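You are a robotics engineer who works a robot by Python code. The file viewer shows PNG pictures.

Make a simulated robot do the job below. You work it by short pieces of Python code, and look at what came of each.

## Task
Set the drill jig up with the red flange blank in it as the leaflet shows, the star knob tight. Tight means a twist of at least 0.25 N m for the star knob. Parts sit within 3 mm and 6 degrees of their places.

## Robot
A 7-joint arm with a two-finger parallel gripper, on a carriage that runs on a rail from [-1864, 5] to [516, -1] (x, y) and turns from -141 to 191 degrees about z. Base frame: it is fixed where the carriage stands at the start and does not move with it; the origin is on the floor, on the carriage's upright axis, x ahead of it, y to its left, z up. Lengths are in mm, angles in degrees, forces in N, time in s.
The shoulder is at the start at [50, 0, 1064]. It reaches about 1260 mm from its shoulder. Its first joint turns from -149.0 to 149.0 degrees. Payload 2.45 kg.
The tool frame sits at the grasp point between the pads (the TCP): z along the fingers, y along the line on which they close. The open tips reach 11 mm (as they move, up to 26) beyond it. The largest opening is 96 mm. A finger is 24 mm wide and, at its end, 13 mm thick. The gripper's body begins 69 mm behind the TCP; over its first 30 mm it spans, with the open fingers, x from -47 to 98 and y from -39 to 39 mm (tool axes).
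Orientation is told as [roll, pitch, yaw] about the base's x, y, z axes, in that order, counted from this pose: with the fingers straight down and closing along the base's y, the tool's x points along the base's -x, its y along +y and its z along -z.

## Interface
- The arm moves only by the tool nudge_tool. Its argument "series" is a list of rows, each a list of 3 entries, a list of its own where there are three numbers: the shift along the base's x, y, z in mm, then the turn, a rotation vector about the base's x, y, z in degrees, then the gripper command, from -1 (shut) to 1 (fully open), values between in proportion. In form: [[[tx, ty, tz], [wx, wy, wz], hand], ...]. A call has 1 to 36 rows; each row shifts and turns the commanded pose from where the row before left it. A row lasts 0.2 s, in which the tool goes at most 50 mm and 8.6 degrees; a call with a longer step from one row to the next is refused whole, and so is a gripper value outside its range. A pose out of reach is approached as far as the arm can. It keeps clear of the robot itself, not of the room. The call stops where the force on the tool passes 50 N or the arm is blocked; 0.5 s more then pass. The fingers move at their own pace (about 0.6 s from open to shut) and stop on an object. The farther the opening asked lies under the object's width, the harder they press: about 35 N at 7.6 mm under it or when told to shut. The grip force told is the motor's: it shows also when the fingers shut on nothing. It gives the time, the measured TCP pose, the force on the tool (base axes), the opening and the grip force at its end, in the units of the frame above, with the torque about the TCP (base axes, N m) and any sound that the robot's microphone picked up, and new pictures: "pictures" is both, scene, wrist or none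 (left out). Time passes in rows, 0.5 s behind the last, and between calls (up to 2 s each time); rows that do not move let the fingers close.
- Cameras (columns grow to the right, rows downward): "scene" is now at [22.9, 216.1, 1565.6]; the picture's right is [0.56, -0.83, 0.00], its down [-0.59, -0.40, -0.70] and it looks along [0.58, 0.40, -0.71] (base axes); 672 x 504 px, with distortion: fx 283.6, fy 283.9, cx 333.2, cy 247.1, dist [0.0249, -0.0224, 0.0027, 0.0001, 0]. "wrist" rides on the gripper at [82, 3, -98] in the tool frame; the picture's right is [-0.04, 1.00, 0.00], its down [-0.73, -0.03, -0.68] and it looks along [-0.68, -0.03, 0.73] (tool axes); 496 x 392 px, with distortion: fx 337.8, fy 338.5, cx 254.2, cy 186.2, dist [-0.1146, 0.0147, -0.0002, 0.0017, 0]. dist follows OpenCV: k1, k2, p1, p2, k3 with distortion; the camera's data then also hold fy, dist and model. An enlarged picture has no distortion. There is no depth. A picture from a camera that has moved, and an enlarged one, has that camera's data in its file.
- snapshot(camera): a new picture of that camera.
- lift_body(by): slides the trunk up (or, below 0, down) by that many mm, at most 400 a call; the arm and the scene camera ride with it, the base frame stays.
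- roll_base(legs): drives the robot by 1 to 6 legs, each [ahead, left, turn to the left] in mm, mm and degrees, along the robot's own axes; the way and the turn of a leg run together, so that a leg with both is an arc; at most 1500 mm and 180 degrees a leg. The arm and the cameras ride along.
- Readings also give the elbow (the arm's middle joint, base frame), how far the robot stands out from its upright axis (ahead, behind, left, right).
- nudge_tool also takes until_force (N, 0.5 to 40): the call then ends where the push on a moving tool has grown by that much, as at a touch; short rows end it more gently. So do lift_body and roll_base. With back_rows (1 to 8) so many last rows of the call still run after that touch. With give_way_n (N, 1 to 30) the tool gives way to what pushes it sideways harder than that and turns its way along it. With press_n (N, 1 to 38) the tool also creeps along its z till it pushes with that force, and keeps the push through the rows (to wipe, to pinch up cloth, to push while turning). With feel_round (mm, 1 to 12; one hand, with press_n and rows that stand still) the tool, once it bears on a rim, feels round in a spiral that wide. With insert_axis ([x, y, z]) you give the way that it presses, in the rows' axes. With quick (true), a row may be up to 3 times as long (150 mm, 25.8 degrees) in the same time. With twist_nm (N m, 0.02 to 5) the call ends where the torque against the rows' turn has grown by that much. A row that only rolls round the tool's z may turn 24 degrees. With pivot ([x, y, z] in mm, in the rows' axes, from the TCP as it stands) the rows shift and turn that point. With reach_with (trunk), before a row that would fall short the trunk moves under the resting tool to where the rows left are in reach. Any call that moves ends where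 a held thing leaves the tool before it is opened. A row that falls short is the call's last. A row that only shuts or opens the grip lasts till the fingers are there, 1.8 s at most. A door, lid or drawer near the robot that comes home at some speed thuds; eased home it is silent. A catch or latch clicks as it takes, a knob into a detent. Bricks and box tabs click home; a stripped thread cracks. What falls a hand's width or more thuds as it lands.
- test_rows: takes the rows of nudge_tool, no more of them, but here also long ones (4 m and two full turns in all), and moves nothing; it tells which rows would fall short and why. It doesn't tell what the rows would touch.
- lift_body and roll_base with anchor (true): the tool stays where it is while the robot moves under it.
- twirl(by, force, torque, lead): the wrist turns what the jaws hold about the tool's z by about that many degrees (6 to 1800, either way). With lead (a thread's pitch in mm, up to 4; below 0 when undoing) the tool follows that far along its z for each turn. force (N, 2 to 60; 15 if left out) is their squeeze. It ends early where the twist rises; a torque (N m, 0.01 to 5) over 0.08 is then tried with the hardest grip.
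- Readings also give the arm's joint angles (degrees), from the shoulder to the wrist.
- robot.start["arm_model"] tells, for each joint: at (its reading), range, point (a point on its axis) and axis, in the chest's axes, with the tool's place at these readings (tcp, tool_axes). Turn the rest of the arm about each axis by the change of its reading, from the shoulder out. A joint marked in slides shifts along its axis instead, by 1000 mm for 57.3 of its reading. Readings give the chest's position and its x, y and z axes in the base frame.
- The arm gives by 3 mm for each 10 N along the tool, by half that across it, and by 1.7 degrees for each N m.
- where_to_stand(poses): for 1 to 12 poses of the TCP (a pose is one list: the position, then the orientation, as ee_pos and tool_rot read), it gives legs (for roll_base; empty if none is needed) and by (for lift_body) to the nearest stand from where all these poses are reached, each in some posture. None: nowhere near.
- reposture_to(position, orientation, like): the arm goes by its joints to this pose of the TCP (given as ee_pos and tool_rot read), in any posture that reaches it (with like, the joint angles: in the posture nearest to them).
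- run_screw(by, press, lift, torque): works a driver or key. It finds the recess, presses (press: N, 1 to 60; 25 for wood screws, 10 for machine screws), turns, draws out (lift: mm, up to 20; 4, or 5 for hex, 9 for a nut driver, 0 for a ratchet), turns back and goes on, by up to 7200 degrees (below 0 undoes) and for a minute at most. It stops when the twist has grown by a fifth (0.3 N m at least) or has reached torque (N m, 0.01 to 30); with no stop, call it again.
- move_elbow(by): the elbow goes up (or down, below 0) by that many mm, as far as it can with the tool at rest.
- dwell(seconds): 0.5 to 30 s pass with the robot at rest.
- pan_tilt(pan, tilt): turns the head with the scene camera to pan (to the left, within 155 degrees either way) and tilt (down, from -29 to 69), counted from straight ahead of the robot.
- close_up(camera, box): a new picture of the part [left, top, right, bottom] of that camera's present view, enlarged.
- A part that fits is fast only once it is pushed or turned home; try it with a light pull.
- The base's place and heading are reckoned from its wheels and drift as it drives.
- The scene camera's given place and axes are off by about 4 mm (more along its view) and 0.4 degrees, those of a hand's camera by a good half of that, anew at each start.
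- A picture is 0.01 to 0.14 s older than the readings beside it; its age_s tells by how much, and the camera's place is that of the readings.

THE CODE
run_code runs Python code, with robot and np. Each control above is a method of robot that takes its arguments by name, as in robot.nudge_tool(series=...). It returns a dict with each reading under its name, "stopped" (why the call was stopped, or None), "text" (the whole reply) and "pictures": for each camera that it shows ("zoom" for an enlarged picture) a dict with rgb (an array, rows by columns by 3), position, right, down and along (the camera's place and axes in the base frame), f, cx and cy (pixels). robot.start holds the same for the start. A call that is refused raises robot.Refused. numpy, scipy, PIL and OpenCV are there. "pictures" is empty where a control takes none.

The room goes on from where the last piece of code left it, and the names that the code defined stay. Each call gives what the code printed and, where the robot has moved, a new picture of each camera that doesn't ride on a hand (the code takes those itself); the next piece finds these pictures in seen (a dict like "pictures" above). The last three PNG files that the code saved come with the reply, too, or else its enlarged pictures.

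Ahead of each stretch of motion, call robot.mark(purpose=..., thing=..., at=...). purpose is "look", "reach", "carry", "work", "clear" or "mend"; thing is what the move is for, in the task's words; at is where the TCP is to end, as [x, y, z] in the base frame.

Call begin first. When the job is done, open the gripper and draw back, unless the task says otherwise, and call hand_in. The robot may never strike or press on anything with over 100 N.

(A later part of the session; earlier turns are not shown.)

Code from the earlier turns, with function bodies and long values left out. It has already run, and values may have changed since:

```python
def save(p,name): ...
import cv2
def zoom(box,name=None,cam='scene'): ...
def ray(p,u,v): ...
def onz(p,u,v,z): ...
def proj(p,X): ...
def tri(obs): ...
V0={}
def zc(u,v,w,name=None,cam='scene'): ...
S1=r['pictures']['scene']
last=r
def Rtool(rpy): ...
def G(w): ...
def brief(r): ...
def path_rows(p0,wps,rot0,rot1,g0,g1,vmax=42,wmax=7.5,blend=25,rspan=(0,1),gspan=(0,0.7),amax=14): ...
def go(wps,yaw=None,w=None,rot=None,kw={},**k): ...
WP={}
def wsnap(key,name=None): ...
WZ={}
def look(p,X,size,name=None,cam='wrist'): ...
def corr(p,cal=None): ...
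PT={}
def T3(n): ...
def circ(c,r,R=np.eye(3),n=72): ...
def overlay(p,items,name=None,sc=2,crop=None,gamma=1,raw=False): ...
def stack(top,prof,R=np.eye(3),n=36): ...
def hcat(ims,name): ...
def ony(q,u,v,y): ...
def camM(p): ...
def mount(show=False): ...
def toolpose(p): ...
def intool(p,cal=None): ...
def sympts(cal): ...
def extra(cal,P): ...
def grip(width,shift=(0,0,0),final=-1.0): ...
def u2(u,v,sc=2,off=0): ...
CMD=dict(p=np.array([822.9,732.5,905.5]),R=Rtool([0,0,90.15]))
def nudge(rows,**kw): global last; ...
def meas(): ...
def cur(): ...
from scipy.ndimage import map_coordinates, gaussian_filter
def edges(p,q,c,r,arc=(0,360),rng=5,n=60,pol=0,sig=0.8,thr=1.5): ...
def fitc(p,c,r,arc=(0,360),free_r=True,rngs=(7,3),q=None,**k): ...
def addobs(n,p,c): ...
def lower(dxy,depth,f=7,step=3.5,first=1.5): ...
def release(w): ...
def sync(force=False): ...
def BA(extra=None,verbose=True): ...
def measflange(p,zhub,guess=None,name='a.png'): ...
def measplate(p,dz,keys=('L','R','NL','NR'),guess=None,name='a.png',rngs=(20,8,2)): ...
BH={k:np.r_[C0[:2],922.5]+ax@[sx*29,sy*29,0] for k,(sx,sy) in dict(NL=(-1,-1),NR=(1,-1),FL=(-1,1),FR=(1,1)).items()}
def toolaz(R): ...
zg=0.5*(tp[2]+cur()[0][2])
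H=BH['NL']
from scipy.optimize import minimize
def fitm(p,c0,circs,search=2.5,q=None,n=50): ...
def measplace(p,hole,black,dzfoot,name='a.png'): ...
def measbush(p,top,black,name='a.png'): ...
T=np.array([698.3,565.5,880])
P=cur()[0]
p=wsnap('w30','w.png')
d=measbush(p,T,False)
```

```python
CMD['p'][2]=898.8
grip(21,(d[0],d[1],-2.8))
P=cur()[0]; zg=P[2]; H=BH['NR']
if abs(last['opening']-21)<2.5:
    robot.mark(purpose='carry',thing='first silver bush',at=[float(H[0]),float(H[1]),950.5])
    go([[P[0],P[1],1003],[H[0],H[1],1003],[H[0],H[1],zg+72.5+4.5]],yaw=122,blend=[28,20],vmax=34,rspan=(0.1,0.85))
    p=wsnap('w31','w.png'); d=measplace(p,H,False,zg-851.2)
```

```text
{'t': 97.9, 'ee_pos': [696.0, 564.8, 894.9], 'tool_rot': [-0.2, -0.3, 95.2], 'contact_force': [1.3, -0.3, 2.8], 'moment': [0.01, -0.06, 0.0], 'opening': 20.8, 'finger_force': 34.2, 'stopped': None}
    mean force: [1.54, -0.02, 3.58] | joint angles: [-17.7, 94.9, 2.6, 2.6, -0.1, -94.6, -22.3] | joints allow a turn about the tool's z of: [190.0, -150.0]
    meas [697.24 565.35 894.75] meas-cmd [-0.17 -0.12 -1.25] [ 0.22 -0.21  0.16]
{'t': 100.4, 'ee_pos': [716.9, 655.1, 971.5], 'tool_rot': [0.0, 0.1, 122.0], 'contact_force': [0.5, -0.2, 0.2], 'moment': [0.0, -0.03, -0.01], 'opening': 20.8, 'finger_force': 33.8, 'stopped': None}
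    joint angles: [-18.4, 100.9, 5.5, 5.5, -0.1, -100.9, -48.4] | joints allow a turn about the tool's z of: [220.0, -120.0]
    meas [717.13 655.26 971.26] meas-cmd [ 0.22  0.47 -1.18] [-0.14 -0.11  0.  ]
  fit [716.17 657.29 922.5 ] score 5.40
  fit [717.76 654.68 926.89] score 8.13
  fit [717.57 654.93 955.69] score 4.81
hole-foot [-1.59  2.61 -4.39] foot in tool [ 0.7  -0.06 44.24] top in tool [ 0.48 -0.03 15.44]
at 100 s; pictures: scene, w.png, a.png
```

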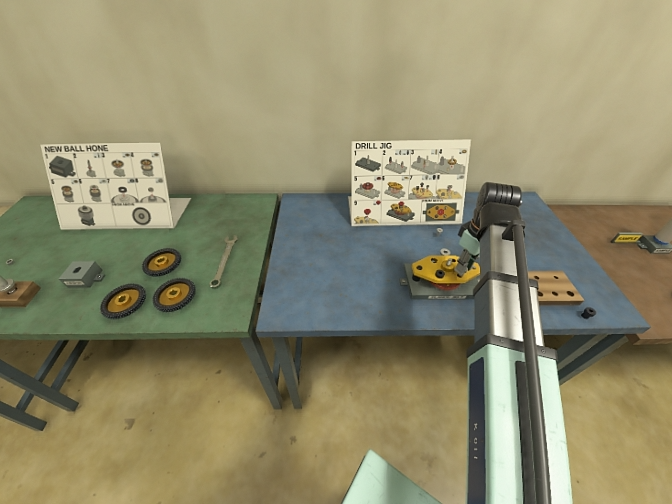

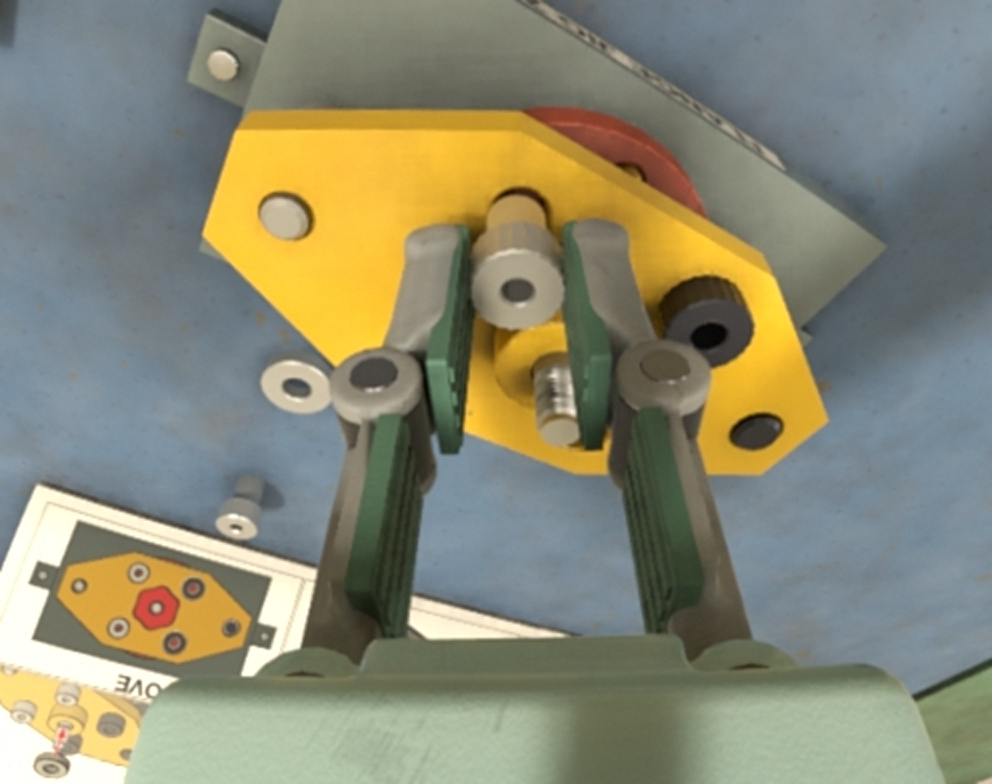

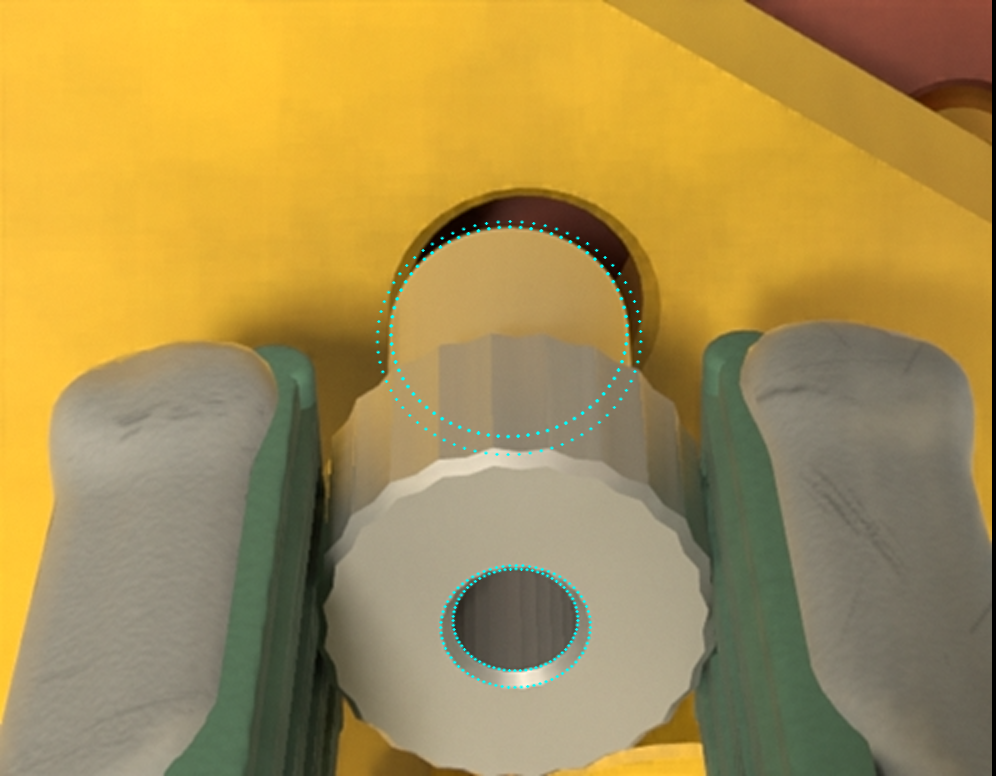

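```python
def measplace(p,hole,black,dzfoot,name='a.png'):
    tp,R=toolpose(p); az=toolaz(R); r=9 if black else 7
    z=look(p,hole+[0,0,12],54)
    h,i1=fitm(z,hole+0.5*np.r_[R[:2,0],0],[(-.8,r+.23,(az-50,az+50)),(0,r+1.03,(az-85,az+85)),(0,r+1.03,(az-50,az+50))],search=1.7)
    f,i2=fitm(z,tp+R@[0,0,dzfoot],[(0,r-.03,(az-70,az+70))],search=1.5)
    t,i3=fitm(z,tp+R@[0,0,dzfoot-28.8],[(0,5.45 if black else 3.85,(az+100,az+260)),(-.6,4.9 if black else 3.22,(0,360))],search=1.8)
    hcat([overlay(z,i1+i2+i3,gamma=.6 if black else 1)],name); print('hole-foot',h-f,'foot in tool',R.T@(f-tp),'top in tool',R.T@(t-tp))
    return h-f
d=measplace(p,H,False,zg-851.2)
```

```text
fit [716.41 654.99 922.5 ] score 5.18
  fit [717.76 654.68 926.89] score 7.90
  fit [717.57 654.93 955.69] score 4.66
hole-foot [-1.35  0.31 -4.39] foot in tool [ 0.7  -0.06 44.24] top in tool [ 0.48 -0.04 15.44]
at 100 s; pictures: a.png
```

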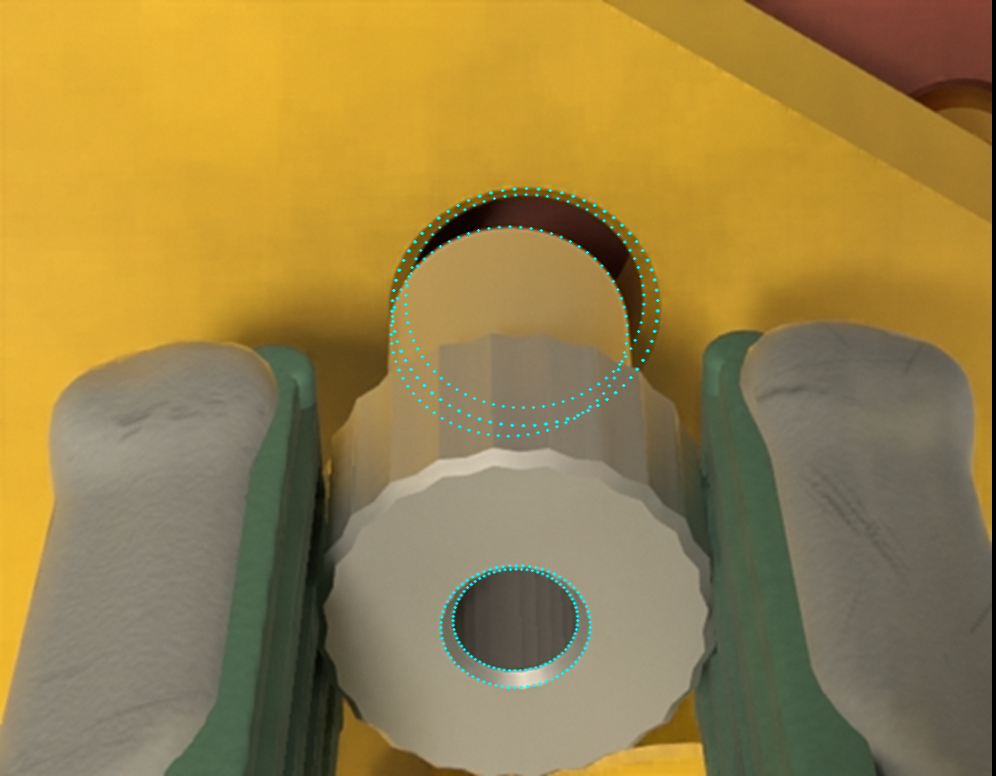

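```python
zw=WZ['w31','washer']=look(p,PT['washer'],60); c=fitc(zw,PT['washer'],7,rngs=(10,4,2)); hcat([overlay(zw,[circ(*c),circ(c[0],16),circ(c[0]-[0,0,7],16)],sc=1)],'b.png')
print('block corner',onz(corr(V0['bb2']),432,180,876),onz(corr(V0['bb2']),424,228,850),PT['bb2'])
lower(0.85*d[:2],21.5,f=7,step=3.2,first=1.0)
p=wsnap('w32','c.png')
if abs(cur()[0][2]-949.7)<1.6:
    P=cur()[0]; T=np.r_[PT['bb2'][:2],880]
    robot.mark(purpose='clear',thing='first silver bush',at=[float(P[0]),float(P[1]),985])
    release(36)
    robot.mark(purpose='reach',thing='second black bush',at=[float(T[0]),float(T[1]),896])
    go([[P[0],P[1],998],[T[0],T[1],975],[T[0],T[1],897]],yaw=95,w=44,blend=[25,45],vmax=42,rspan=(0.15,0.8),gspan=(0.2,0.4))
    p=wsnap('w33','w.png'); d=measbush(p,T,True)
```

```text
circle [739.21 808.92 858.05] r 6.41 n 60 med err 0.003
block corner [1068.41  596.99  876.  ] [1072.26  598.17  850.  ] [1062.4   560.98  880.42]
{'t': 103.5, 'ee_pos': [715.6, 655.5, 949.1], 'tool_rot': [0.0, 0.1, 122.0], 'contact_force': [0.0, 0.4, 0.8], 'moment': [-0.02, 0.01, -0.01], 'opening': 20.8, 'finger_force': 33.8, 'stopped': "stopped in row 12: the force on the tool changed by as much as was asked; the commanded pose now lies on the row's line, as far along as the tool got"}
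    joint angles: [-18.5, 99.0, 5.4, 5.4, -0.1, -99.1, -48.3] | joints allow a turn about the tool's z of: [220.0, -120.0] | stopped in row 12: the force on the tool changed by as much as was asked; the commanded pose now lies on the row's line, as far along as the tool got
    meas [715.88 655.21 949.35] meas-cmd [ 0.01 -0.07  2.94] [-0.05 -0.08  0.11]
{'t': 104.3, 'ee_pos': [715.6, 655.5, 949.1], 'tool_rot': [0.0, 0.1, 122.0], 'contact_force': [-0.5, -1.9, -0.7], 'moment': [-0.02, 0.01, 0.0], 'opening': 36.2, 'finger_force': 0.0, 'stopped': None}
    mean force: [-0.03, 0.16, 0.31] | joint angles: [-18.5, 99.0, 5.4, 5.4, -0.1, -99.1, -48.3] | joints allow a turn about the tool's z of: [220.0, -120.0]
    meas [715.88 655.13 949.4 ] meas-cmd [ 0.01 -0.12  0.05] [-0.05 -0.06  0.07]
{'t': 107.9, 'ee_pos': [1060.8, 559.9, 895.3], 'tool_rot': [-0.1, 0.0, 95.1], 'contact_force': [0.9, 0.4, -0.8], 'moment': [-0.02, -0.02, -0.01], 'opening': 42.8, 'finger_force': 0.2, 'stopped': None}
    joint angles: [10.4, 93.8, 8.1, 8.1, -0.1, -93.7, -50.3] | joints allow a turn about the tool's z of: [220.0, -120.0]
    meas [1060.29  560.19  896.84] meas-cmd [-2.11 -0.79 -0.16] [-0.07 -0.07  0.13]
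  fit [1062.77  560.44  880.  ] score 4.26
  fit [1062.58  559.92  851.2 ] score 4.21
top-tcp [  2.76   0.09 -17.67] foot-tcp [  2.57  -0.43 -46.47]
at 108 s; pictures: scene, c.png, w.png, a.png
```

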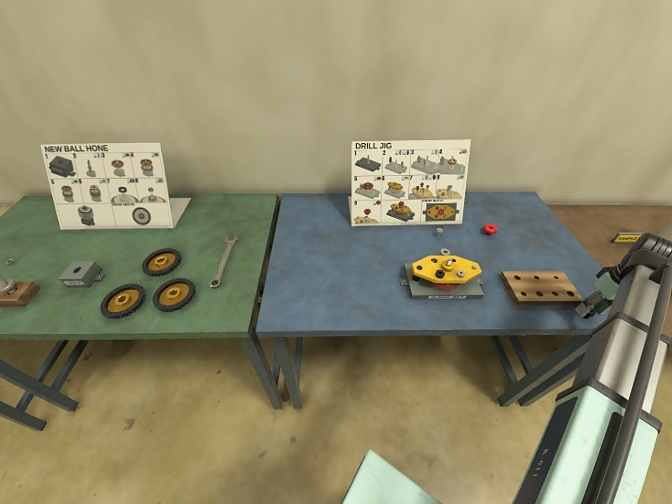

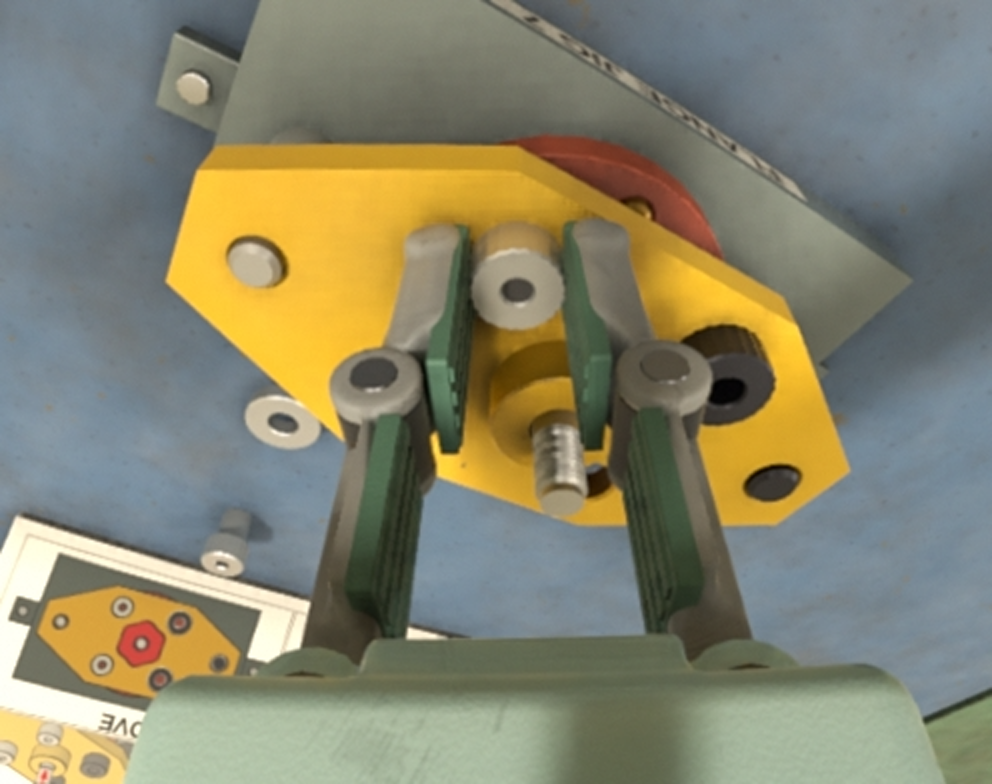

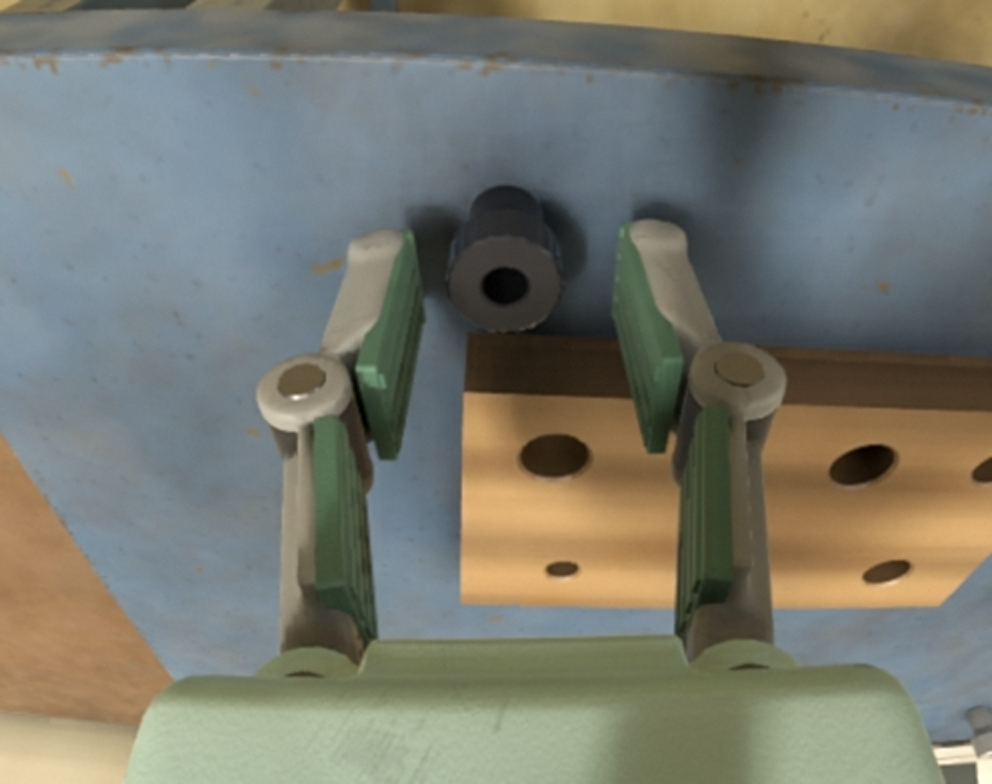

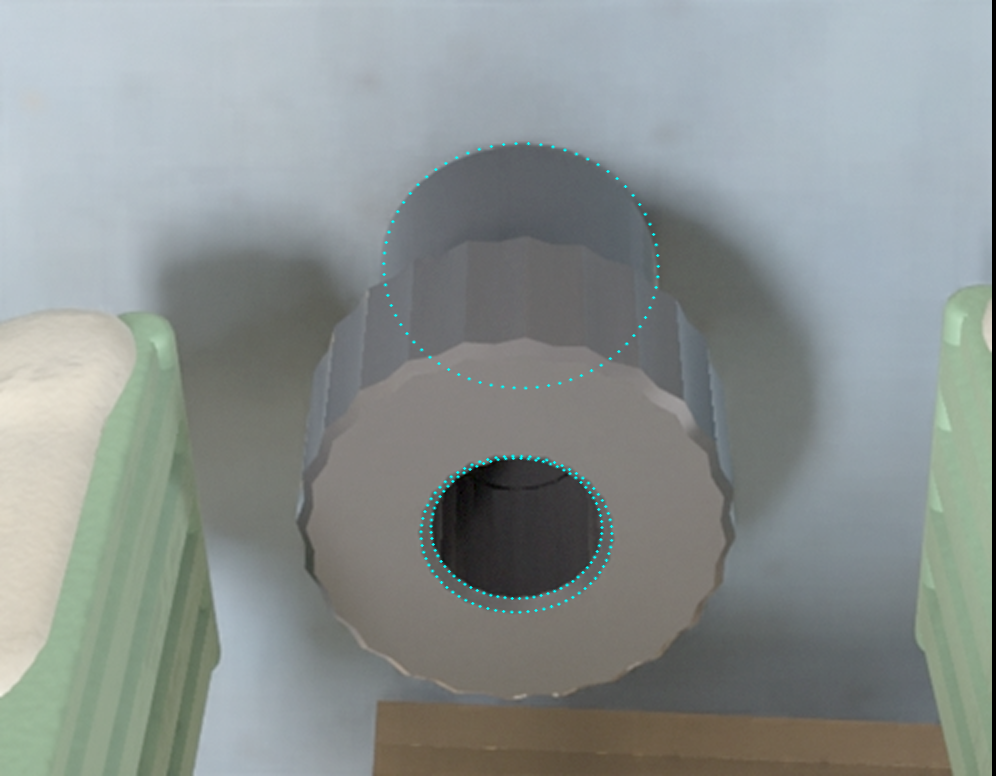

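```python
S=seen['scene']; S['key']='s1'; look(S,[688,684,905],290,'b.png',cam='scene')
grip(25,(d[0]*0.95,d[1]-0.2,-0.6))
P=cur()[0]; zg=P[2]; H=BH['FL']+[-0.3,0,0]
if abs(last['opening']-24.5)<2.5:
    robot.mark(purpose='carry',thing='second black bush',at=[float(H[0]),float(H[1]),950.5])
    go([[P[0],P[1],975],[H[0]+130,H[1]-48,1028],[H[0],H[1],1028],[H[0],H[1],zg+72.5+4.5]],yaw=122,blend=[35,60,18],vmax=40,rspan=(0.1,0.8))
    p=wsnap('w34','w.png'); d=measplace(p,H,True,zg-851.2)
```

```text
{'t': 109.1, 'ee_pos': [1062.9, 561.0, 896.7], 'tool_rot': [-0.1, 0.0, 95.1], 'contact_force': [-0.8, -0.2, -0.1], 'moment': [0.01, -0.01, 0.02], 'opening': 23.1, 'finger_force': 34.7, 'stopped': None}
    mean force: [0.07, -0.08, 0.22] | joint angles: [10.5, 93.7, 8.1, 8.1, -0.1, -93.7, -50.4] | joints allow a turn about the tool's z of: [220.0, -120.0]
    meas [1062.42  560.61  896.39] meas-cmd [-1.57  0.35  0.06] [-0.08 -0.14  0.02]
{'t': 113.0, 'ee_pos': [659.8, 712.5, 971.7], 'tool_rot': [0.1, -0.1, 121.9], 'contact_force': [0.0, -0.8, -0.1], 'moment': [0.03, 0.01, 0.0], 'opening': 23.1, 'finger_force': 35.1, 'stopped': None}
    joint angles: [-24.3, 100.3, 6.8, 6.8, 0.2, -100.3, -42.3] | joints allow a turn about the tool's z of: [210.0, -130.0]
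    meas [659.59 712.13 972.53] meas-cmd [ 0.75 -0.89 -0.82] [ 0.02  0.11 -0.16]
  fit [658.19 711.43 922.5 ] score 4.96
  fit [659.76 711.41 927.83] score 3.58
  fit [659.76 711.49 956.63] score 3.62
hole-foot [-1.56  0.01 -5.33] foot in tool [ 0.65 -0.03 45.16] top in tool [ 0.55 -0.04 16.36]
at 113 s; pictures: scene, b.png, w.png, a.png
```

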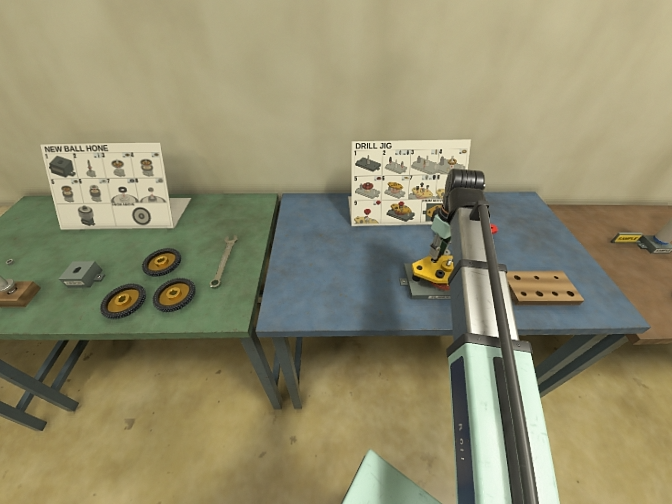

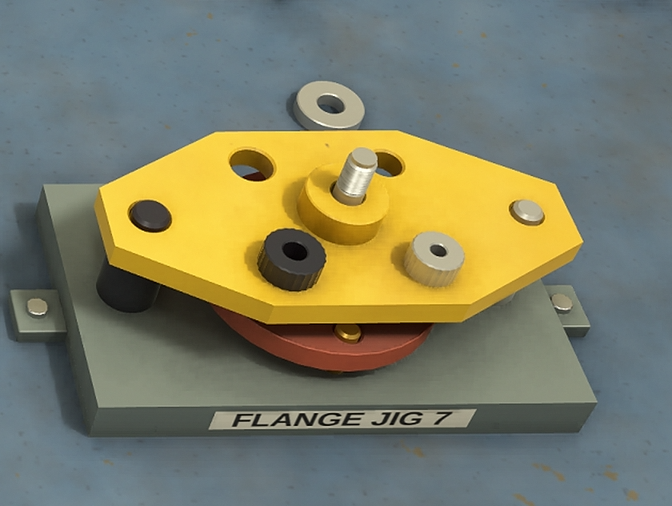

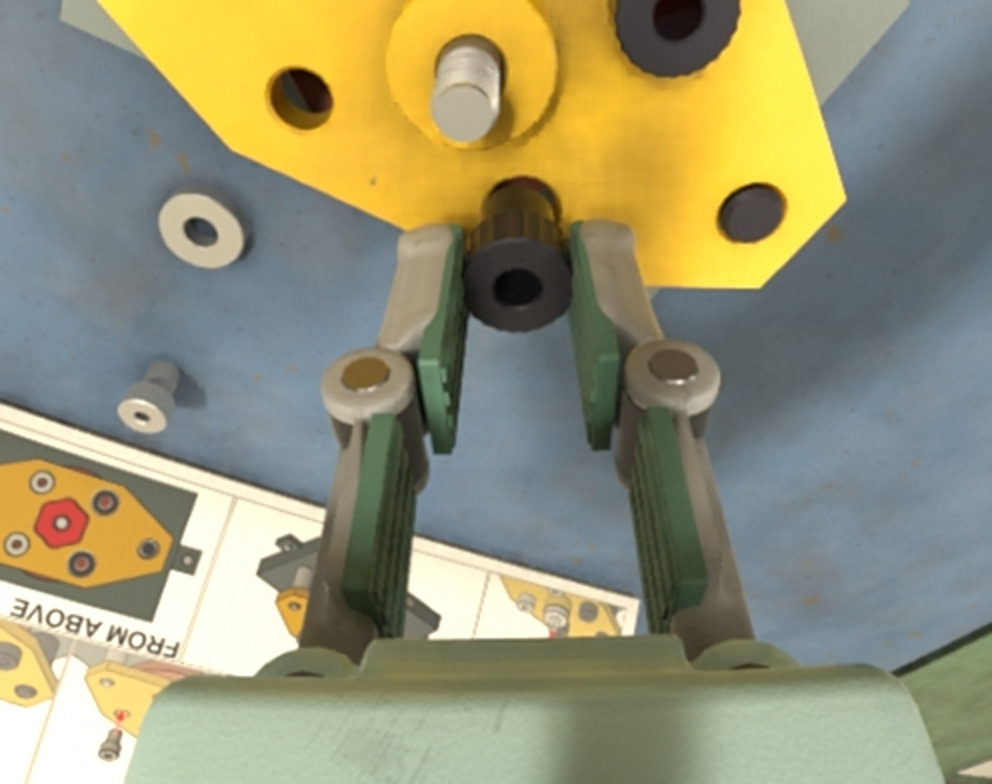

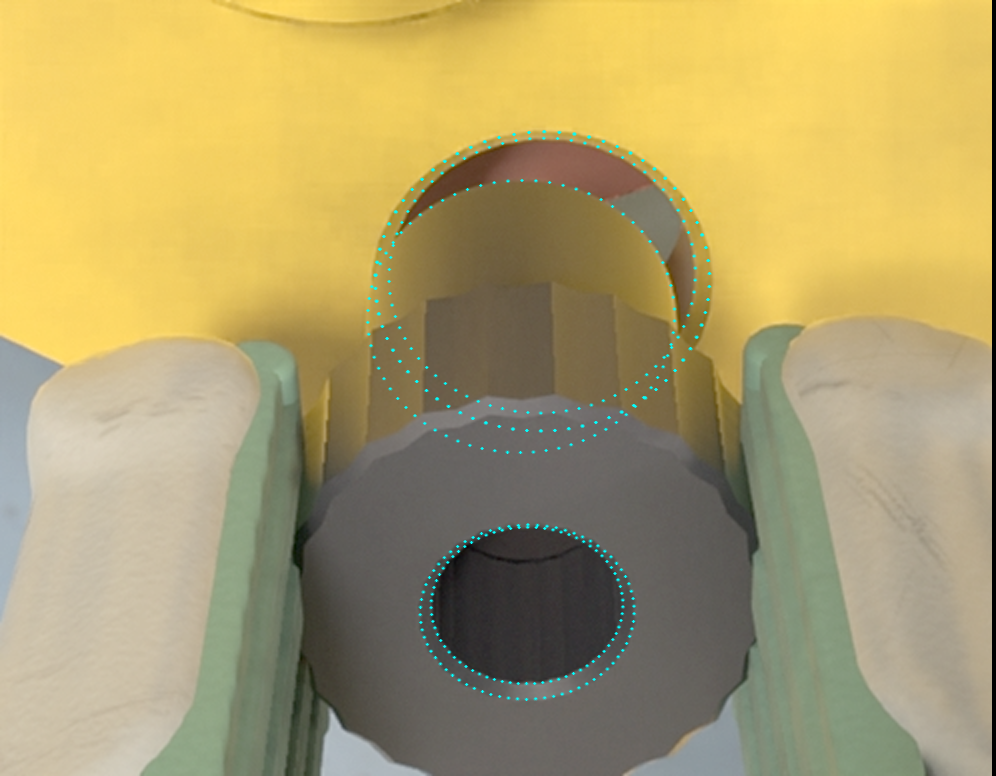

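```python
addobs('washer',zw,c[0])
zw=WZ['w34','washer']=look(p,PT['washer'],60); c=fitc(zw,PT['washer'],6.4,rngs=(14,4,2)); addobs('washer',zw,c[0]); hcat([overlay(zw,[circ(*c),circ(c[0],16),circ(c[0]-[0,0,7],16)],sc=2)],'b.png')
zt=look(p,PT['stud'],35); cs=fitc(zt,PT['stud'],5,rngs=(25,6,3)); 
if abs(cs[1]-4.97)<.08: addobs('stud',zt,cs[0])
print('leaflet foot',onz(corr(WP['w7']),*u2(440,462),852),'top',onz(corr(S1|{'key':'s1'}),471,139,1050))
lower(0.85*d[:2],22,f=7,step=3.2,first=1.2)
p=wsnap('w35')
if abs(cur()[0][2]-(zg+54.2))<1.8:
    P=cur()[0]; T=np.r_[PT['sb_far'][:2],880]
    robot.mark(purpose='clear',thing='second black bush',at=[float(P[0]),float(P[1]),985])
    release(38)
    robot.mark(purpose='reach',thing='second silver bush',at=[float(T[0]),float(T[1]),896])
    go([[P[0],P[1],995],[T[0]+1,T[1],965],[T[0]+1,T[1],897]],yaw=80,blend=[22,35],vmax=38,rspan=(0.2,0.85))
    p=wsnap('w36','w.png'); d=measbush(p,T,False)
```

```text
circle [738.64 807.57 858.05] r 6.46 n 60 med err 0.002
  circle [687.63 682.44 958.91] r 5.28 n 56 med err 0.073
leaflet foot [846.35 960.74 852.  ] top [ 918.18 1253.29 1050.  ]
{'t': 116.2, 'ee_pos': [657.6, 712.8, 950.5], 'tool_rot': [0.1, -0.2, 121.9], 'contact_force': [0.4, 1.0, 1.3], 'moment': [-0.02, 0.04, 0.0], 'opening': 23.1, 'finger_force': 35.0, 'stopped': "stopped in row 12: the force on the tool changed by as much as was asked; the commanded pose now lies on the row's line, as far along as the tool got"}
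    joint angles: [-24.4, 98.5, 6.6, 6.6, 0.2, -98.5, -42.2] | joints allow a turn about the tool's z of: [210.0, -130.0] | stopped in row 12: the force on the tool changed by as much as was asked; the commanded pose now lies on the row's line, as far along as the tool got
    meas [658.86 714.15 951.16] meas-cmd [1.01 1.52 4.17] [ 0.11  0.24 -0.22]
{'t': 116.7, 'ee_pos': [659.1, 713.7, 950.1], 'tool_rot': [0.1, -0.2, 121.9], 'contact_force': [-0.2, -0.1, -0.4], 'moment': [0.0, 0.01, -0.01], 'opening': 37.8, 'finger_force': 0.0, 'stopped': None}
    mean force: [0.05, 0.16, 0.19] | joint angles: [-24.3, 98.5, 6.6, 6.6, 0.2, -98.5, -42.2] | joints allow a turn about the tool's z of: [210.0, -130.0]
    meas [659.24 713.24 949.91] meas-cmd [ 0.94 -0.07 -1.25] [-0.01  0.02 -0.1 ]
{'t': 119.6, 'ee_pos': [742.1, 897.0, 895.7], 'tool_rot': [0.1, 0.0, 80.1], 'contact_force': [-0.3, 0.1, -0.1], 'moment': [0.03, 0.01, -0.01], 'opening': 37.8, 'finger_force': 0.0, 'stopped': None}
    joint angles: [-21.3, 93.2, 12.1, 12.1, 0.1, -93.2, -3.6] | joints allow a turn about the tool's z of: [170.0, -160.0]
    meas [740.31 896.55 896.24] meas-cmd [ 0.83 -0.18 -0.76] [-0.14  0.13  0.17]
  fit [736.79 896.21 880.  ] score 4.94
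  fit [736.8  896.18 851.2 ] score 5.51
top-tcp [ -2.55  -0.1  -16.53] foot-tcp [ -2.55  -0.13 -45.33]
at 120 s; pictures: scene, b.png, w.png, a.png
```

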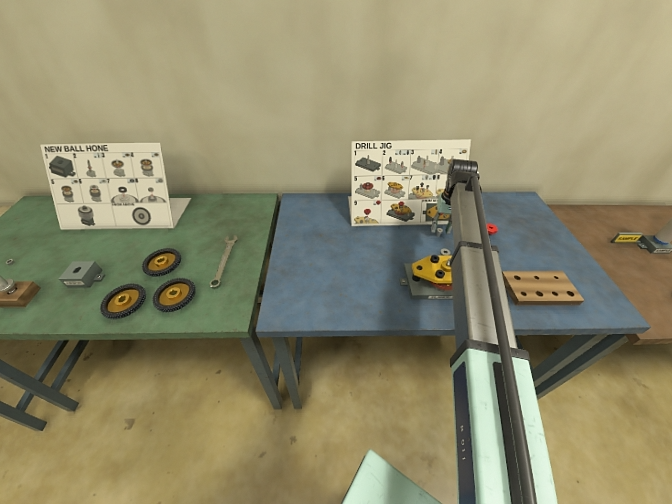

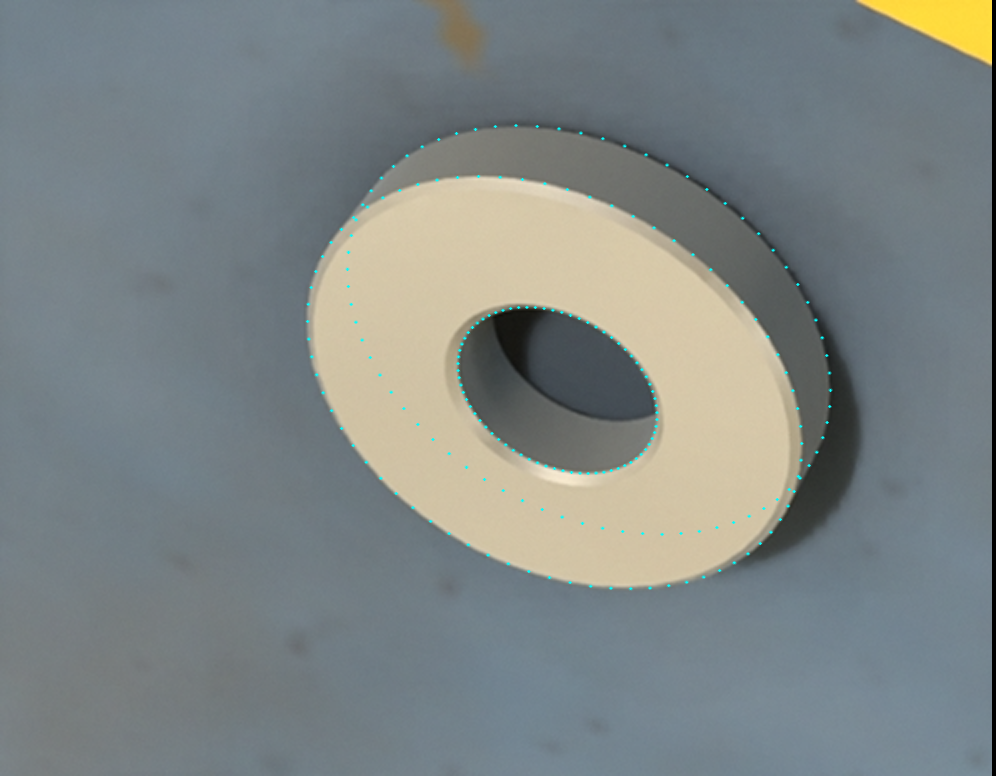

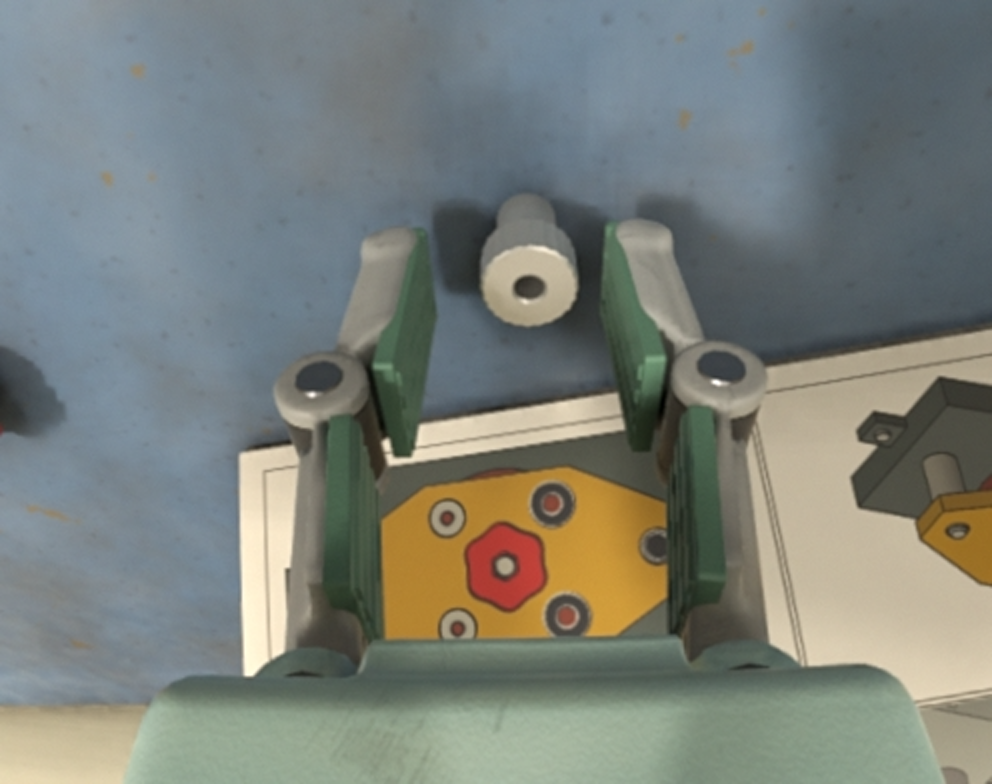

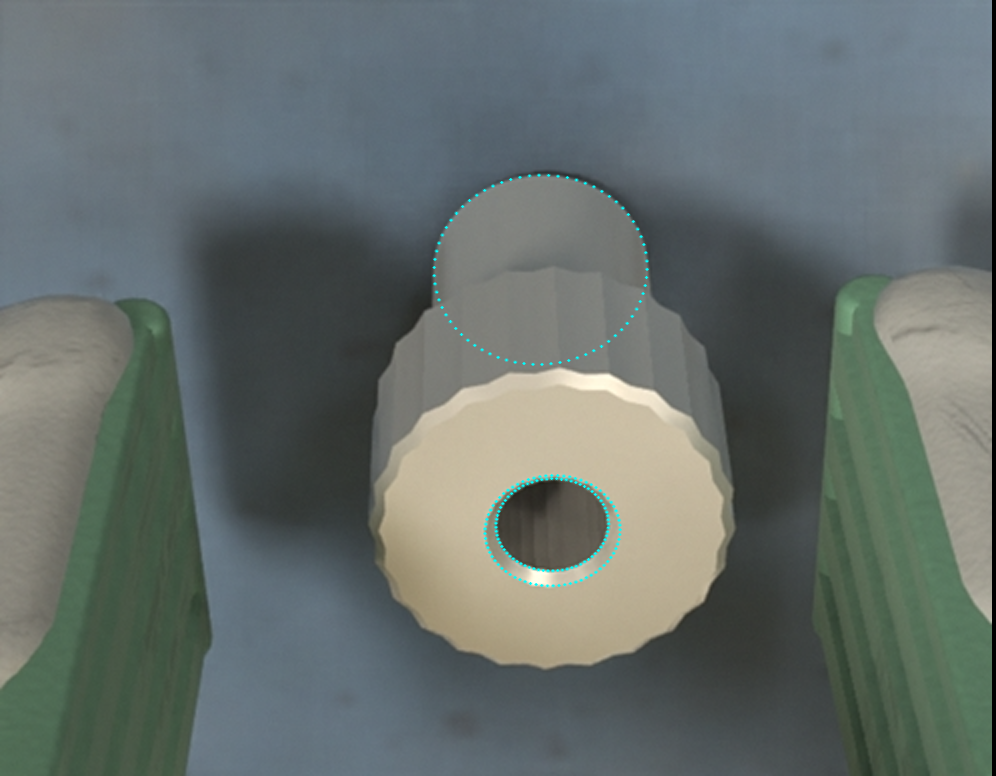

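```python
grip(21,(d[0]*0.9,d[1],-0.3))
P=cur()[0]; zg=P[2]; H=BH['FR']+[-0.3,0,0]
if abs(last['opening']-21)<2.5:
    robot.mark(purpose='carry',thing='second silver bush',at=[float(H[0]),float(H[1]),950.5])
    go([[P[0],P[1],1003],[H[0],H[1],1003],[H[0],H[1],zg+72.5+4.5]],yaw=58,blend=[55,20],vmax=36,rspan=(0.1,0.85))
    p=wsnap('w37','w.png'); d=measplace(p,H,False,zg-851.2)
```

```text
{'t': 120.5, 'ee_pos': [738.4, 896.6, 895.7], 'tool_rot': [0.0, 0.0, 80.1], 'contact_force': [0.2, -2.0, 0.5], 'moment': [-0.02, -0.02, -0.01], 'opening': 20.2, 'finger_force': 34.8, 'stopped': None}
    mean force: [0.4, -0.02, 0.34] | joint angles: [-21.5, 93.2, 12.1, 12.1, 0.0, -93.2, -3.4] | joints allow a turn about the tool's z of: [170.0, -160.0]
    meas [737.94 896.8  895.35] meas-cmd [ 0.38  0.27 -1.01] [ 0.03 -0.02  0.02]
{'t': 123.4, 'ee_pos': [716.1, 713.3, 971.9], 'tool_rot': [0.0, -0.2, 57.9], 'contact_force': [0.4, 0.0, -0.5], 'moment': [0.03, 0.03, -0.04], 'opening': 20.2, 'finger_force': 34.0, 'stopped': None}
    joint angles: [-19.8, 100.2, 7.1, 7.1, -0.1, -99.9, 17.1] | joints allow a turn about the tool's z of: [150.0, -190.0]
    meas [716.62 713.75 971.54] meas-cmd [-0.21  0.95 -1.36] [ 0.18 -0.07 -0.14]
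  fit [716.86 712.14 922.5 ] score 3.70
  fit [717.12 714.19 926.64] score 5.57
  fit [717.   714.11 955.44] score 5.11
hole-foot [-0.26 -2.04 -4.14] foot in tool [-0.13 -0.11 44.7 ] top in tool [-0.11 -0.03 15.9 ]
at 123 s; pictures: scene, w.png, a.png
```

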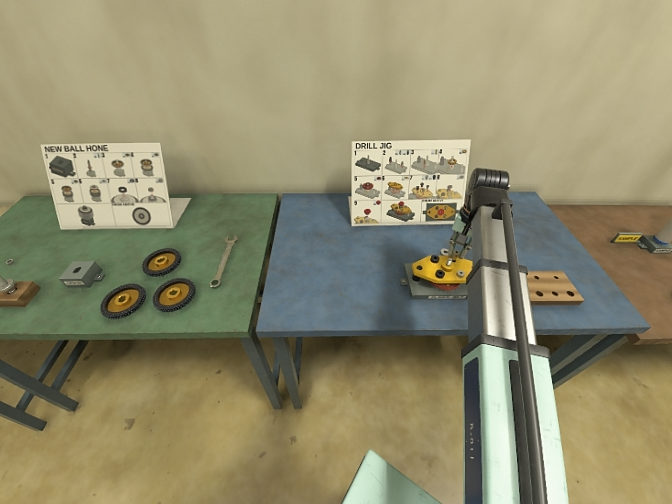

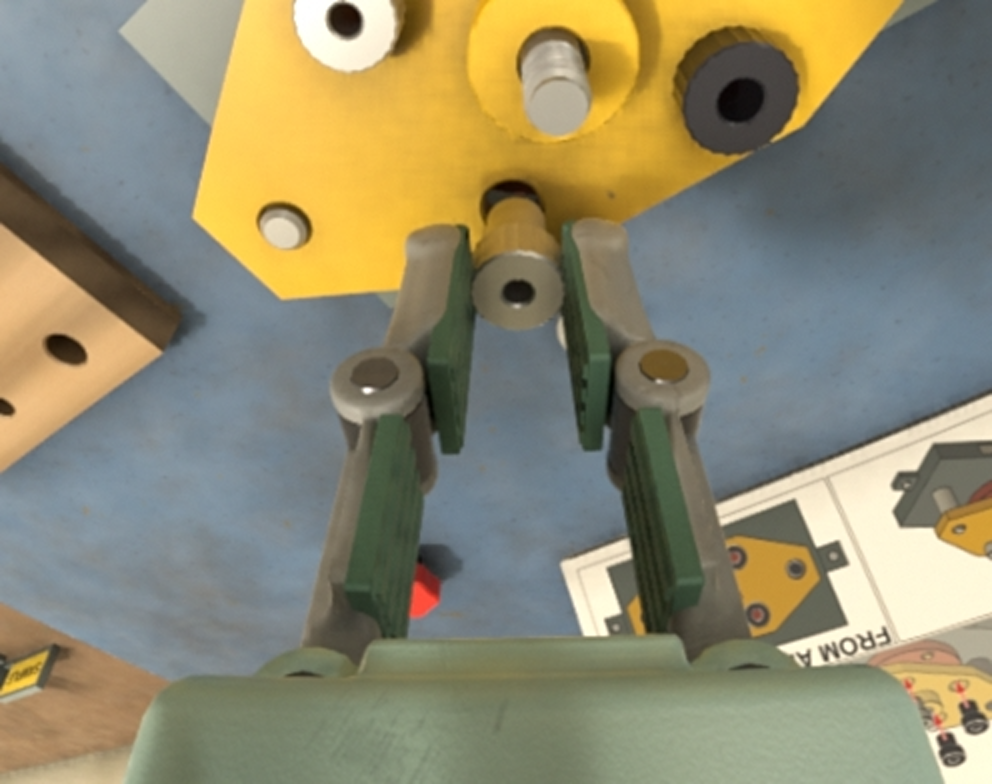

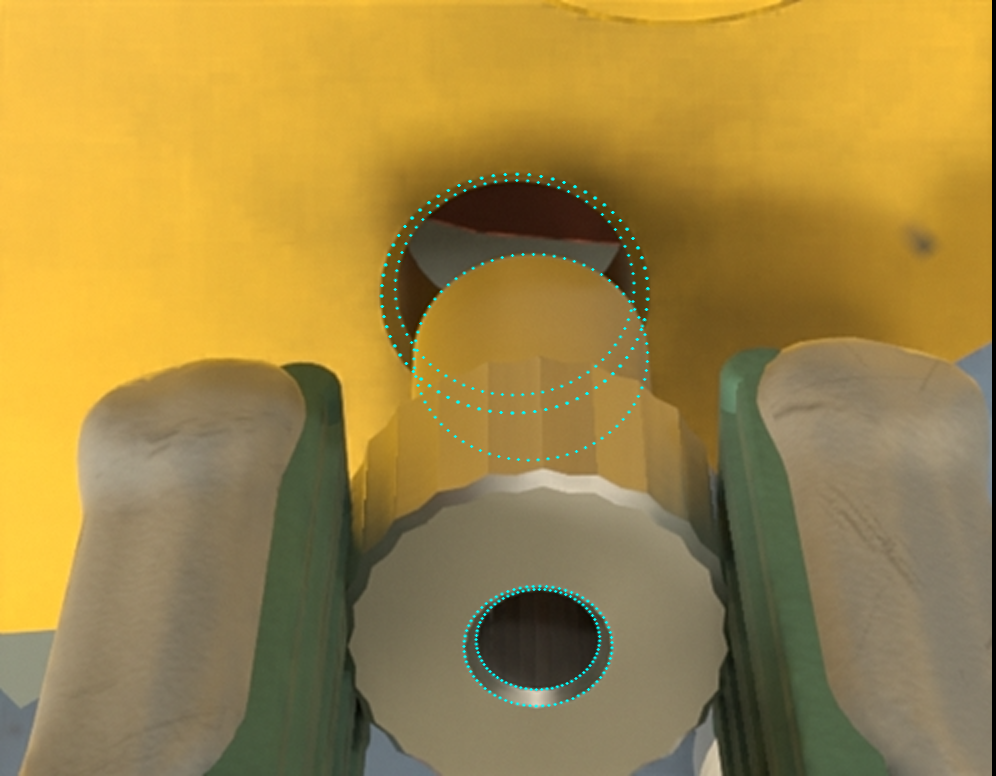

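```python
zt=look(p,PT['stud'],35); cs,it=fitm(zt,PT['stud'],[(0,4.97,(0,360))],search=2); addobs('stud',zt,cs); hcat([overlay(zt,it,sc=1)],'b.png')
lower(0.92*d[:2],21.5,f=7,step=3.2,first=0.8)
p=wsnap('w38')
if abs(cur()[0][2]-(zg+54.2))<1.8:
    P=cur()[0]; T=np.array([738.8,808.6,858])
    robot.mark(purpose='clear',thing='second silver bush',at=[float(P[0]),float(P[1]),985])
    release(34)
    robot.mark(purpose='reach',thing='washer',at=[float(T[0]),float(T[1]),877])
    go([[P[0],P[1],992],[T[0],T[1],975],[T[0],T[1],880]],yaw=105,w=48,blend=[20,35],vmax=34,rspan=(0.2,0.8),gspan=(0.25,0.6))
    p=wsnap('w39','w.png'); tp,R=toolpose(p); az=toolaz(R)
    z=look(p,T,60); t,it=fitm(z,T-[0,0,.5],[(0,6.45,(0,360)),(0,15.95,(0,360))],search=4); hcat([overlay(z,it+[circ(t-[0,0,7],15.95)])],'a.png'); d=t-tp; print(d)
```

```text
fit [688.59 683.76 958.91] score 4.36
{'t': 126.4, 'ee_pos': [715.5, 712.1, 951.0], 'tool_rot': [0.0, -0.3, 57.9], 'contact_force': [0.0, 1.0, 1.0], 'moment': [0.02, 0.03, 0.0], 'opening': 20.2, 'finger_force': 34.7, 'stopped': "stopped in row 12: the force on the tool changed by as much as was asked; the commanded pose now lies on the row's line, as far along as the tool got"}
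    joint angles: [-19.8, 98.4, 6.9, 6.9, -0.1, -98.2, 17.1] | joints allow a turn about the tool's z of: [150.0, -190.0] | stopped in row 12: the force on the tool changed by as much as was asked; the commanded pose now lies on the row's line, as far along as the tool got
    meas [715.86 711.37 950.54] meas-cmd [-0.65  0.03  3.75] [ 0.06 -0.08 -0.08]
{'t': 127.0, 'ee_pos': [715.4, 710.3, 951.2], 'tool_rot': [0.0, -0.3, 57.9], 'contact_force': [-0.1, 1.2, 1.1], 'moment': [0.0, -0.01, -0.03], 'opening': 34.7, 'finger_force': 0.0, 'stopped': None}
    mean force: [0.09, 0.23, 0.37] | joint angles: [-19.8, 98.4, 6.9, 6.9, -0.1, -98.2, 17.1] | joints allow a turn about the tool's z of: [150.0, -190.0]
    meas [715.29 710.4  950.33] meas-cmd [-0.92 -0.96 -0.21] [ 0.11 -0.04  0.02]
{'t': 130.3, 'ee_pos': [737.2, 809.0, 880.3], 'tool_rot': [0.0, 0.1, 105.3], 'contact_force': [0.1, 0.8, -0.3], 'moment': [0.01, -0.02, -0.03], 'opening': 47.6, 'finger_force': 0.0, 'stopped': None}
    joint angles: [-20.1, 92.4, 9.6, 9.6, -0.1, -92.4, -29.9] | joints allow a turn about the tool's z of: [200.0, -140.0]
    meas [737.47 808.64 880.37] meas-cmd [-1.33  0.04  0.37] [-0.15 -0.18  0.23]
  fit [739.34 808.07 857.5 ] score 5.98
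[  1.72  -0.38 -22.91]
at 130 s; pictures: scene, b.png, w.png, a.png
```

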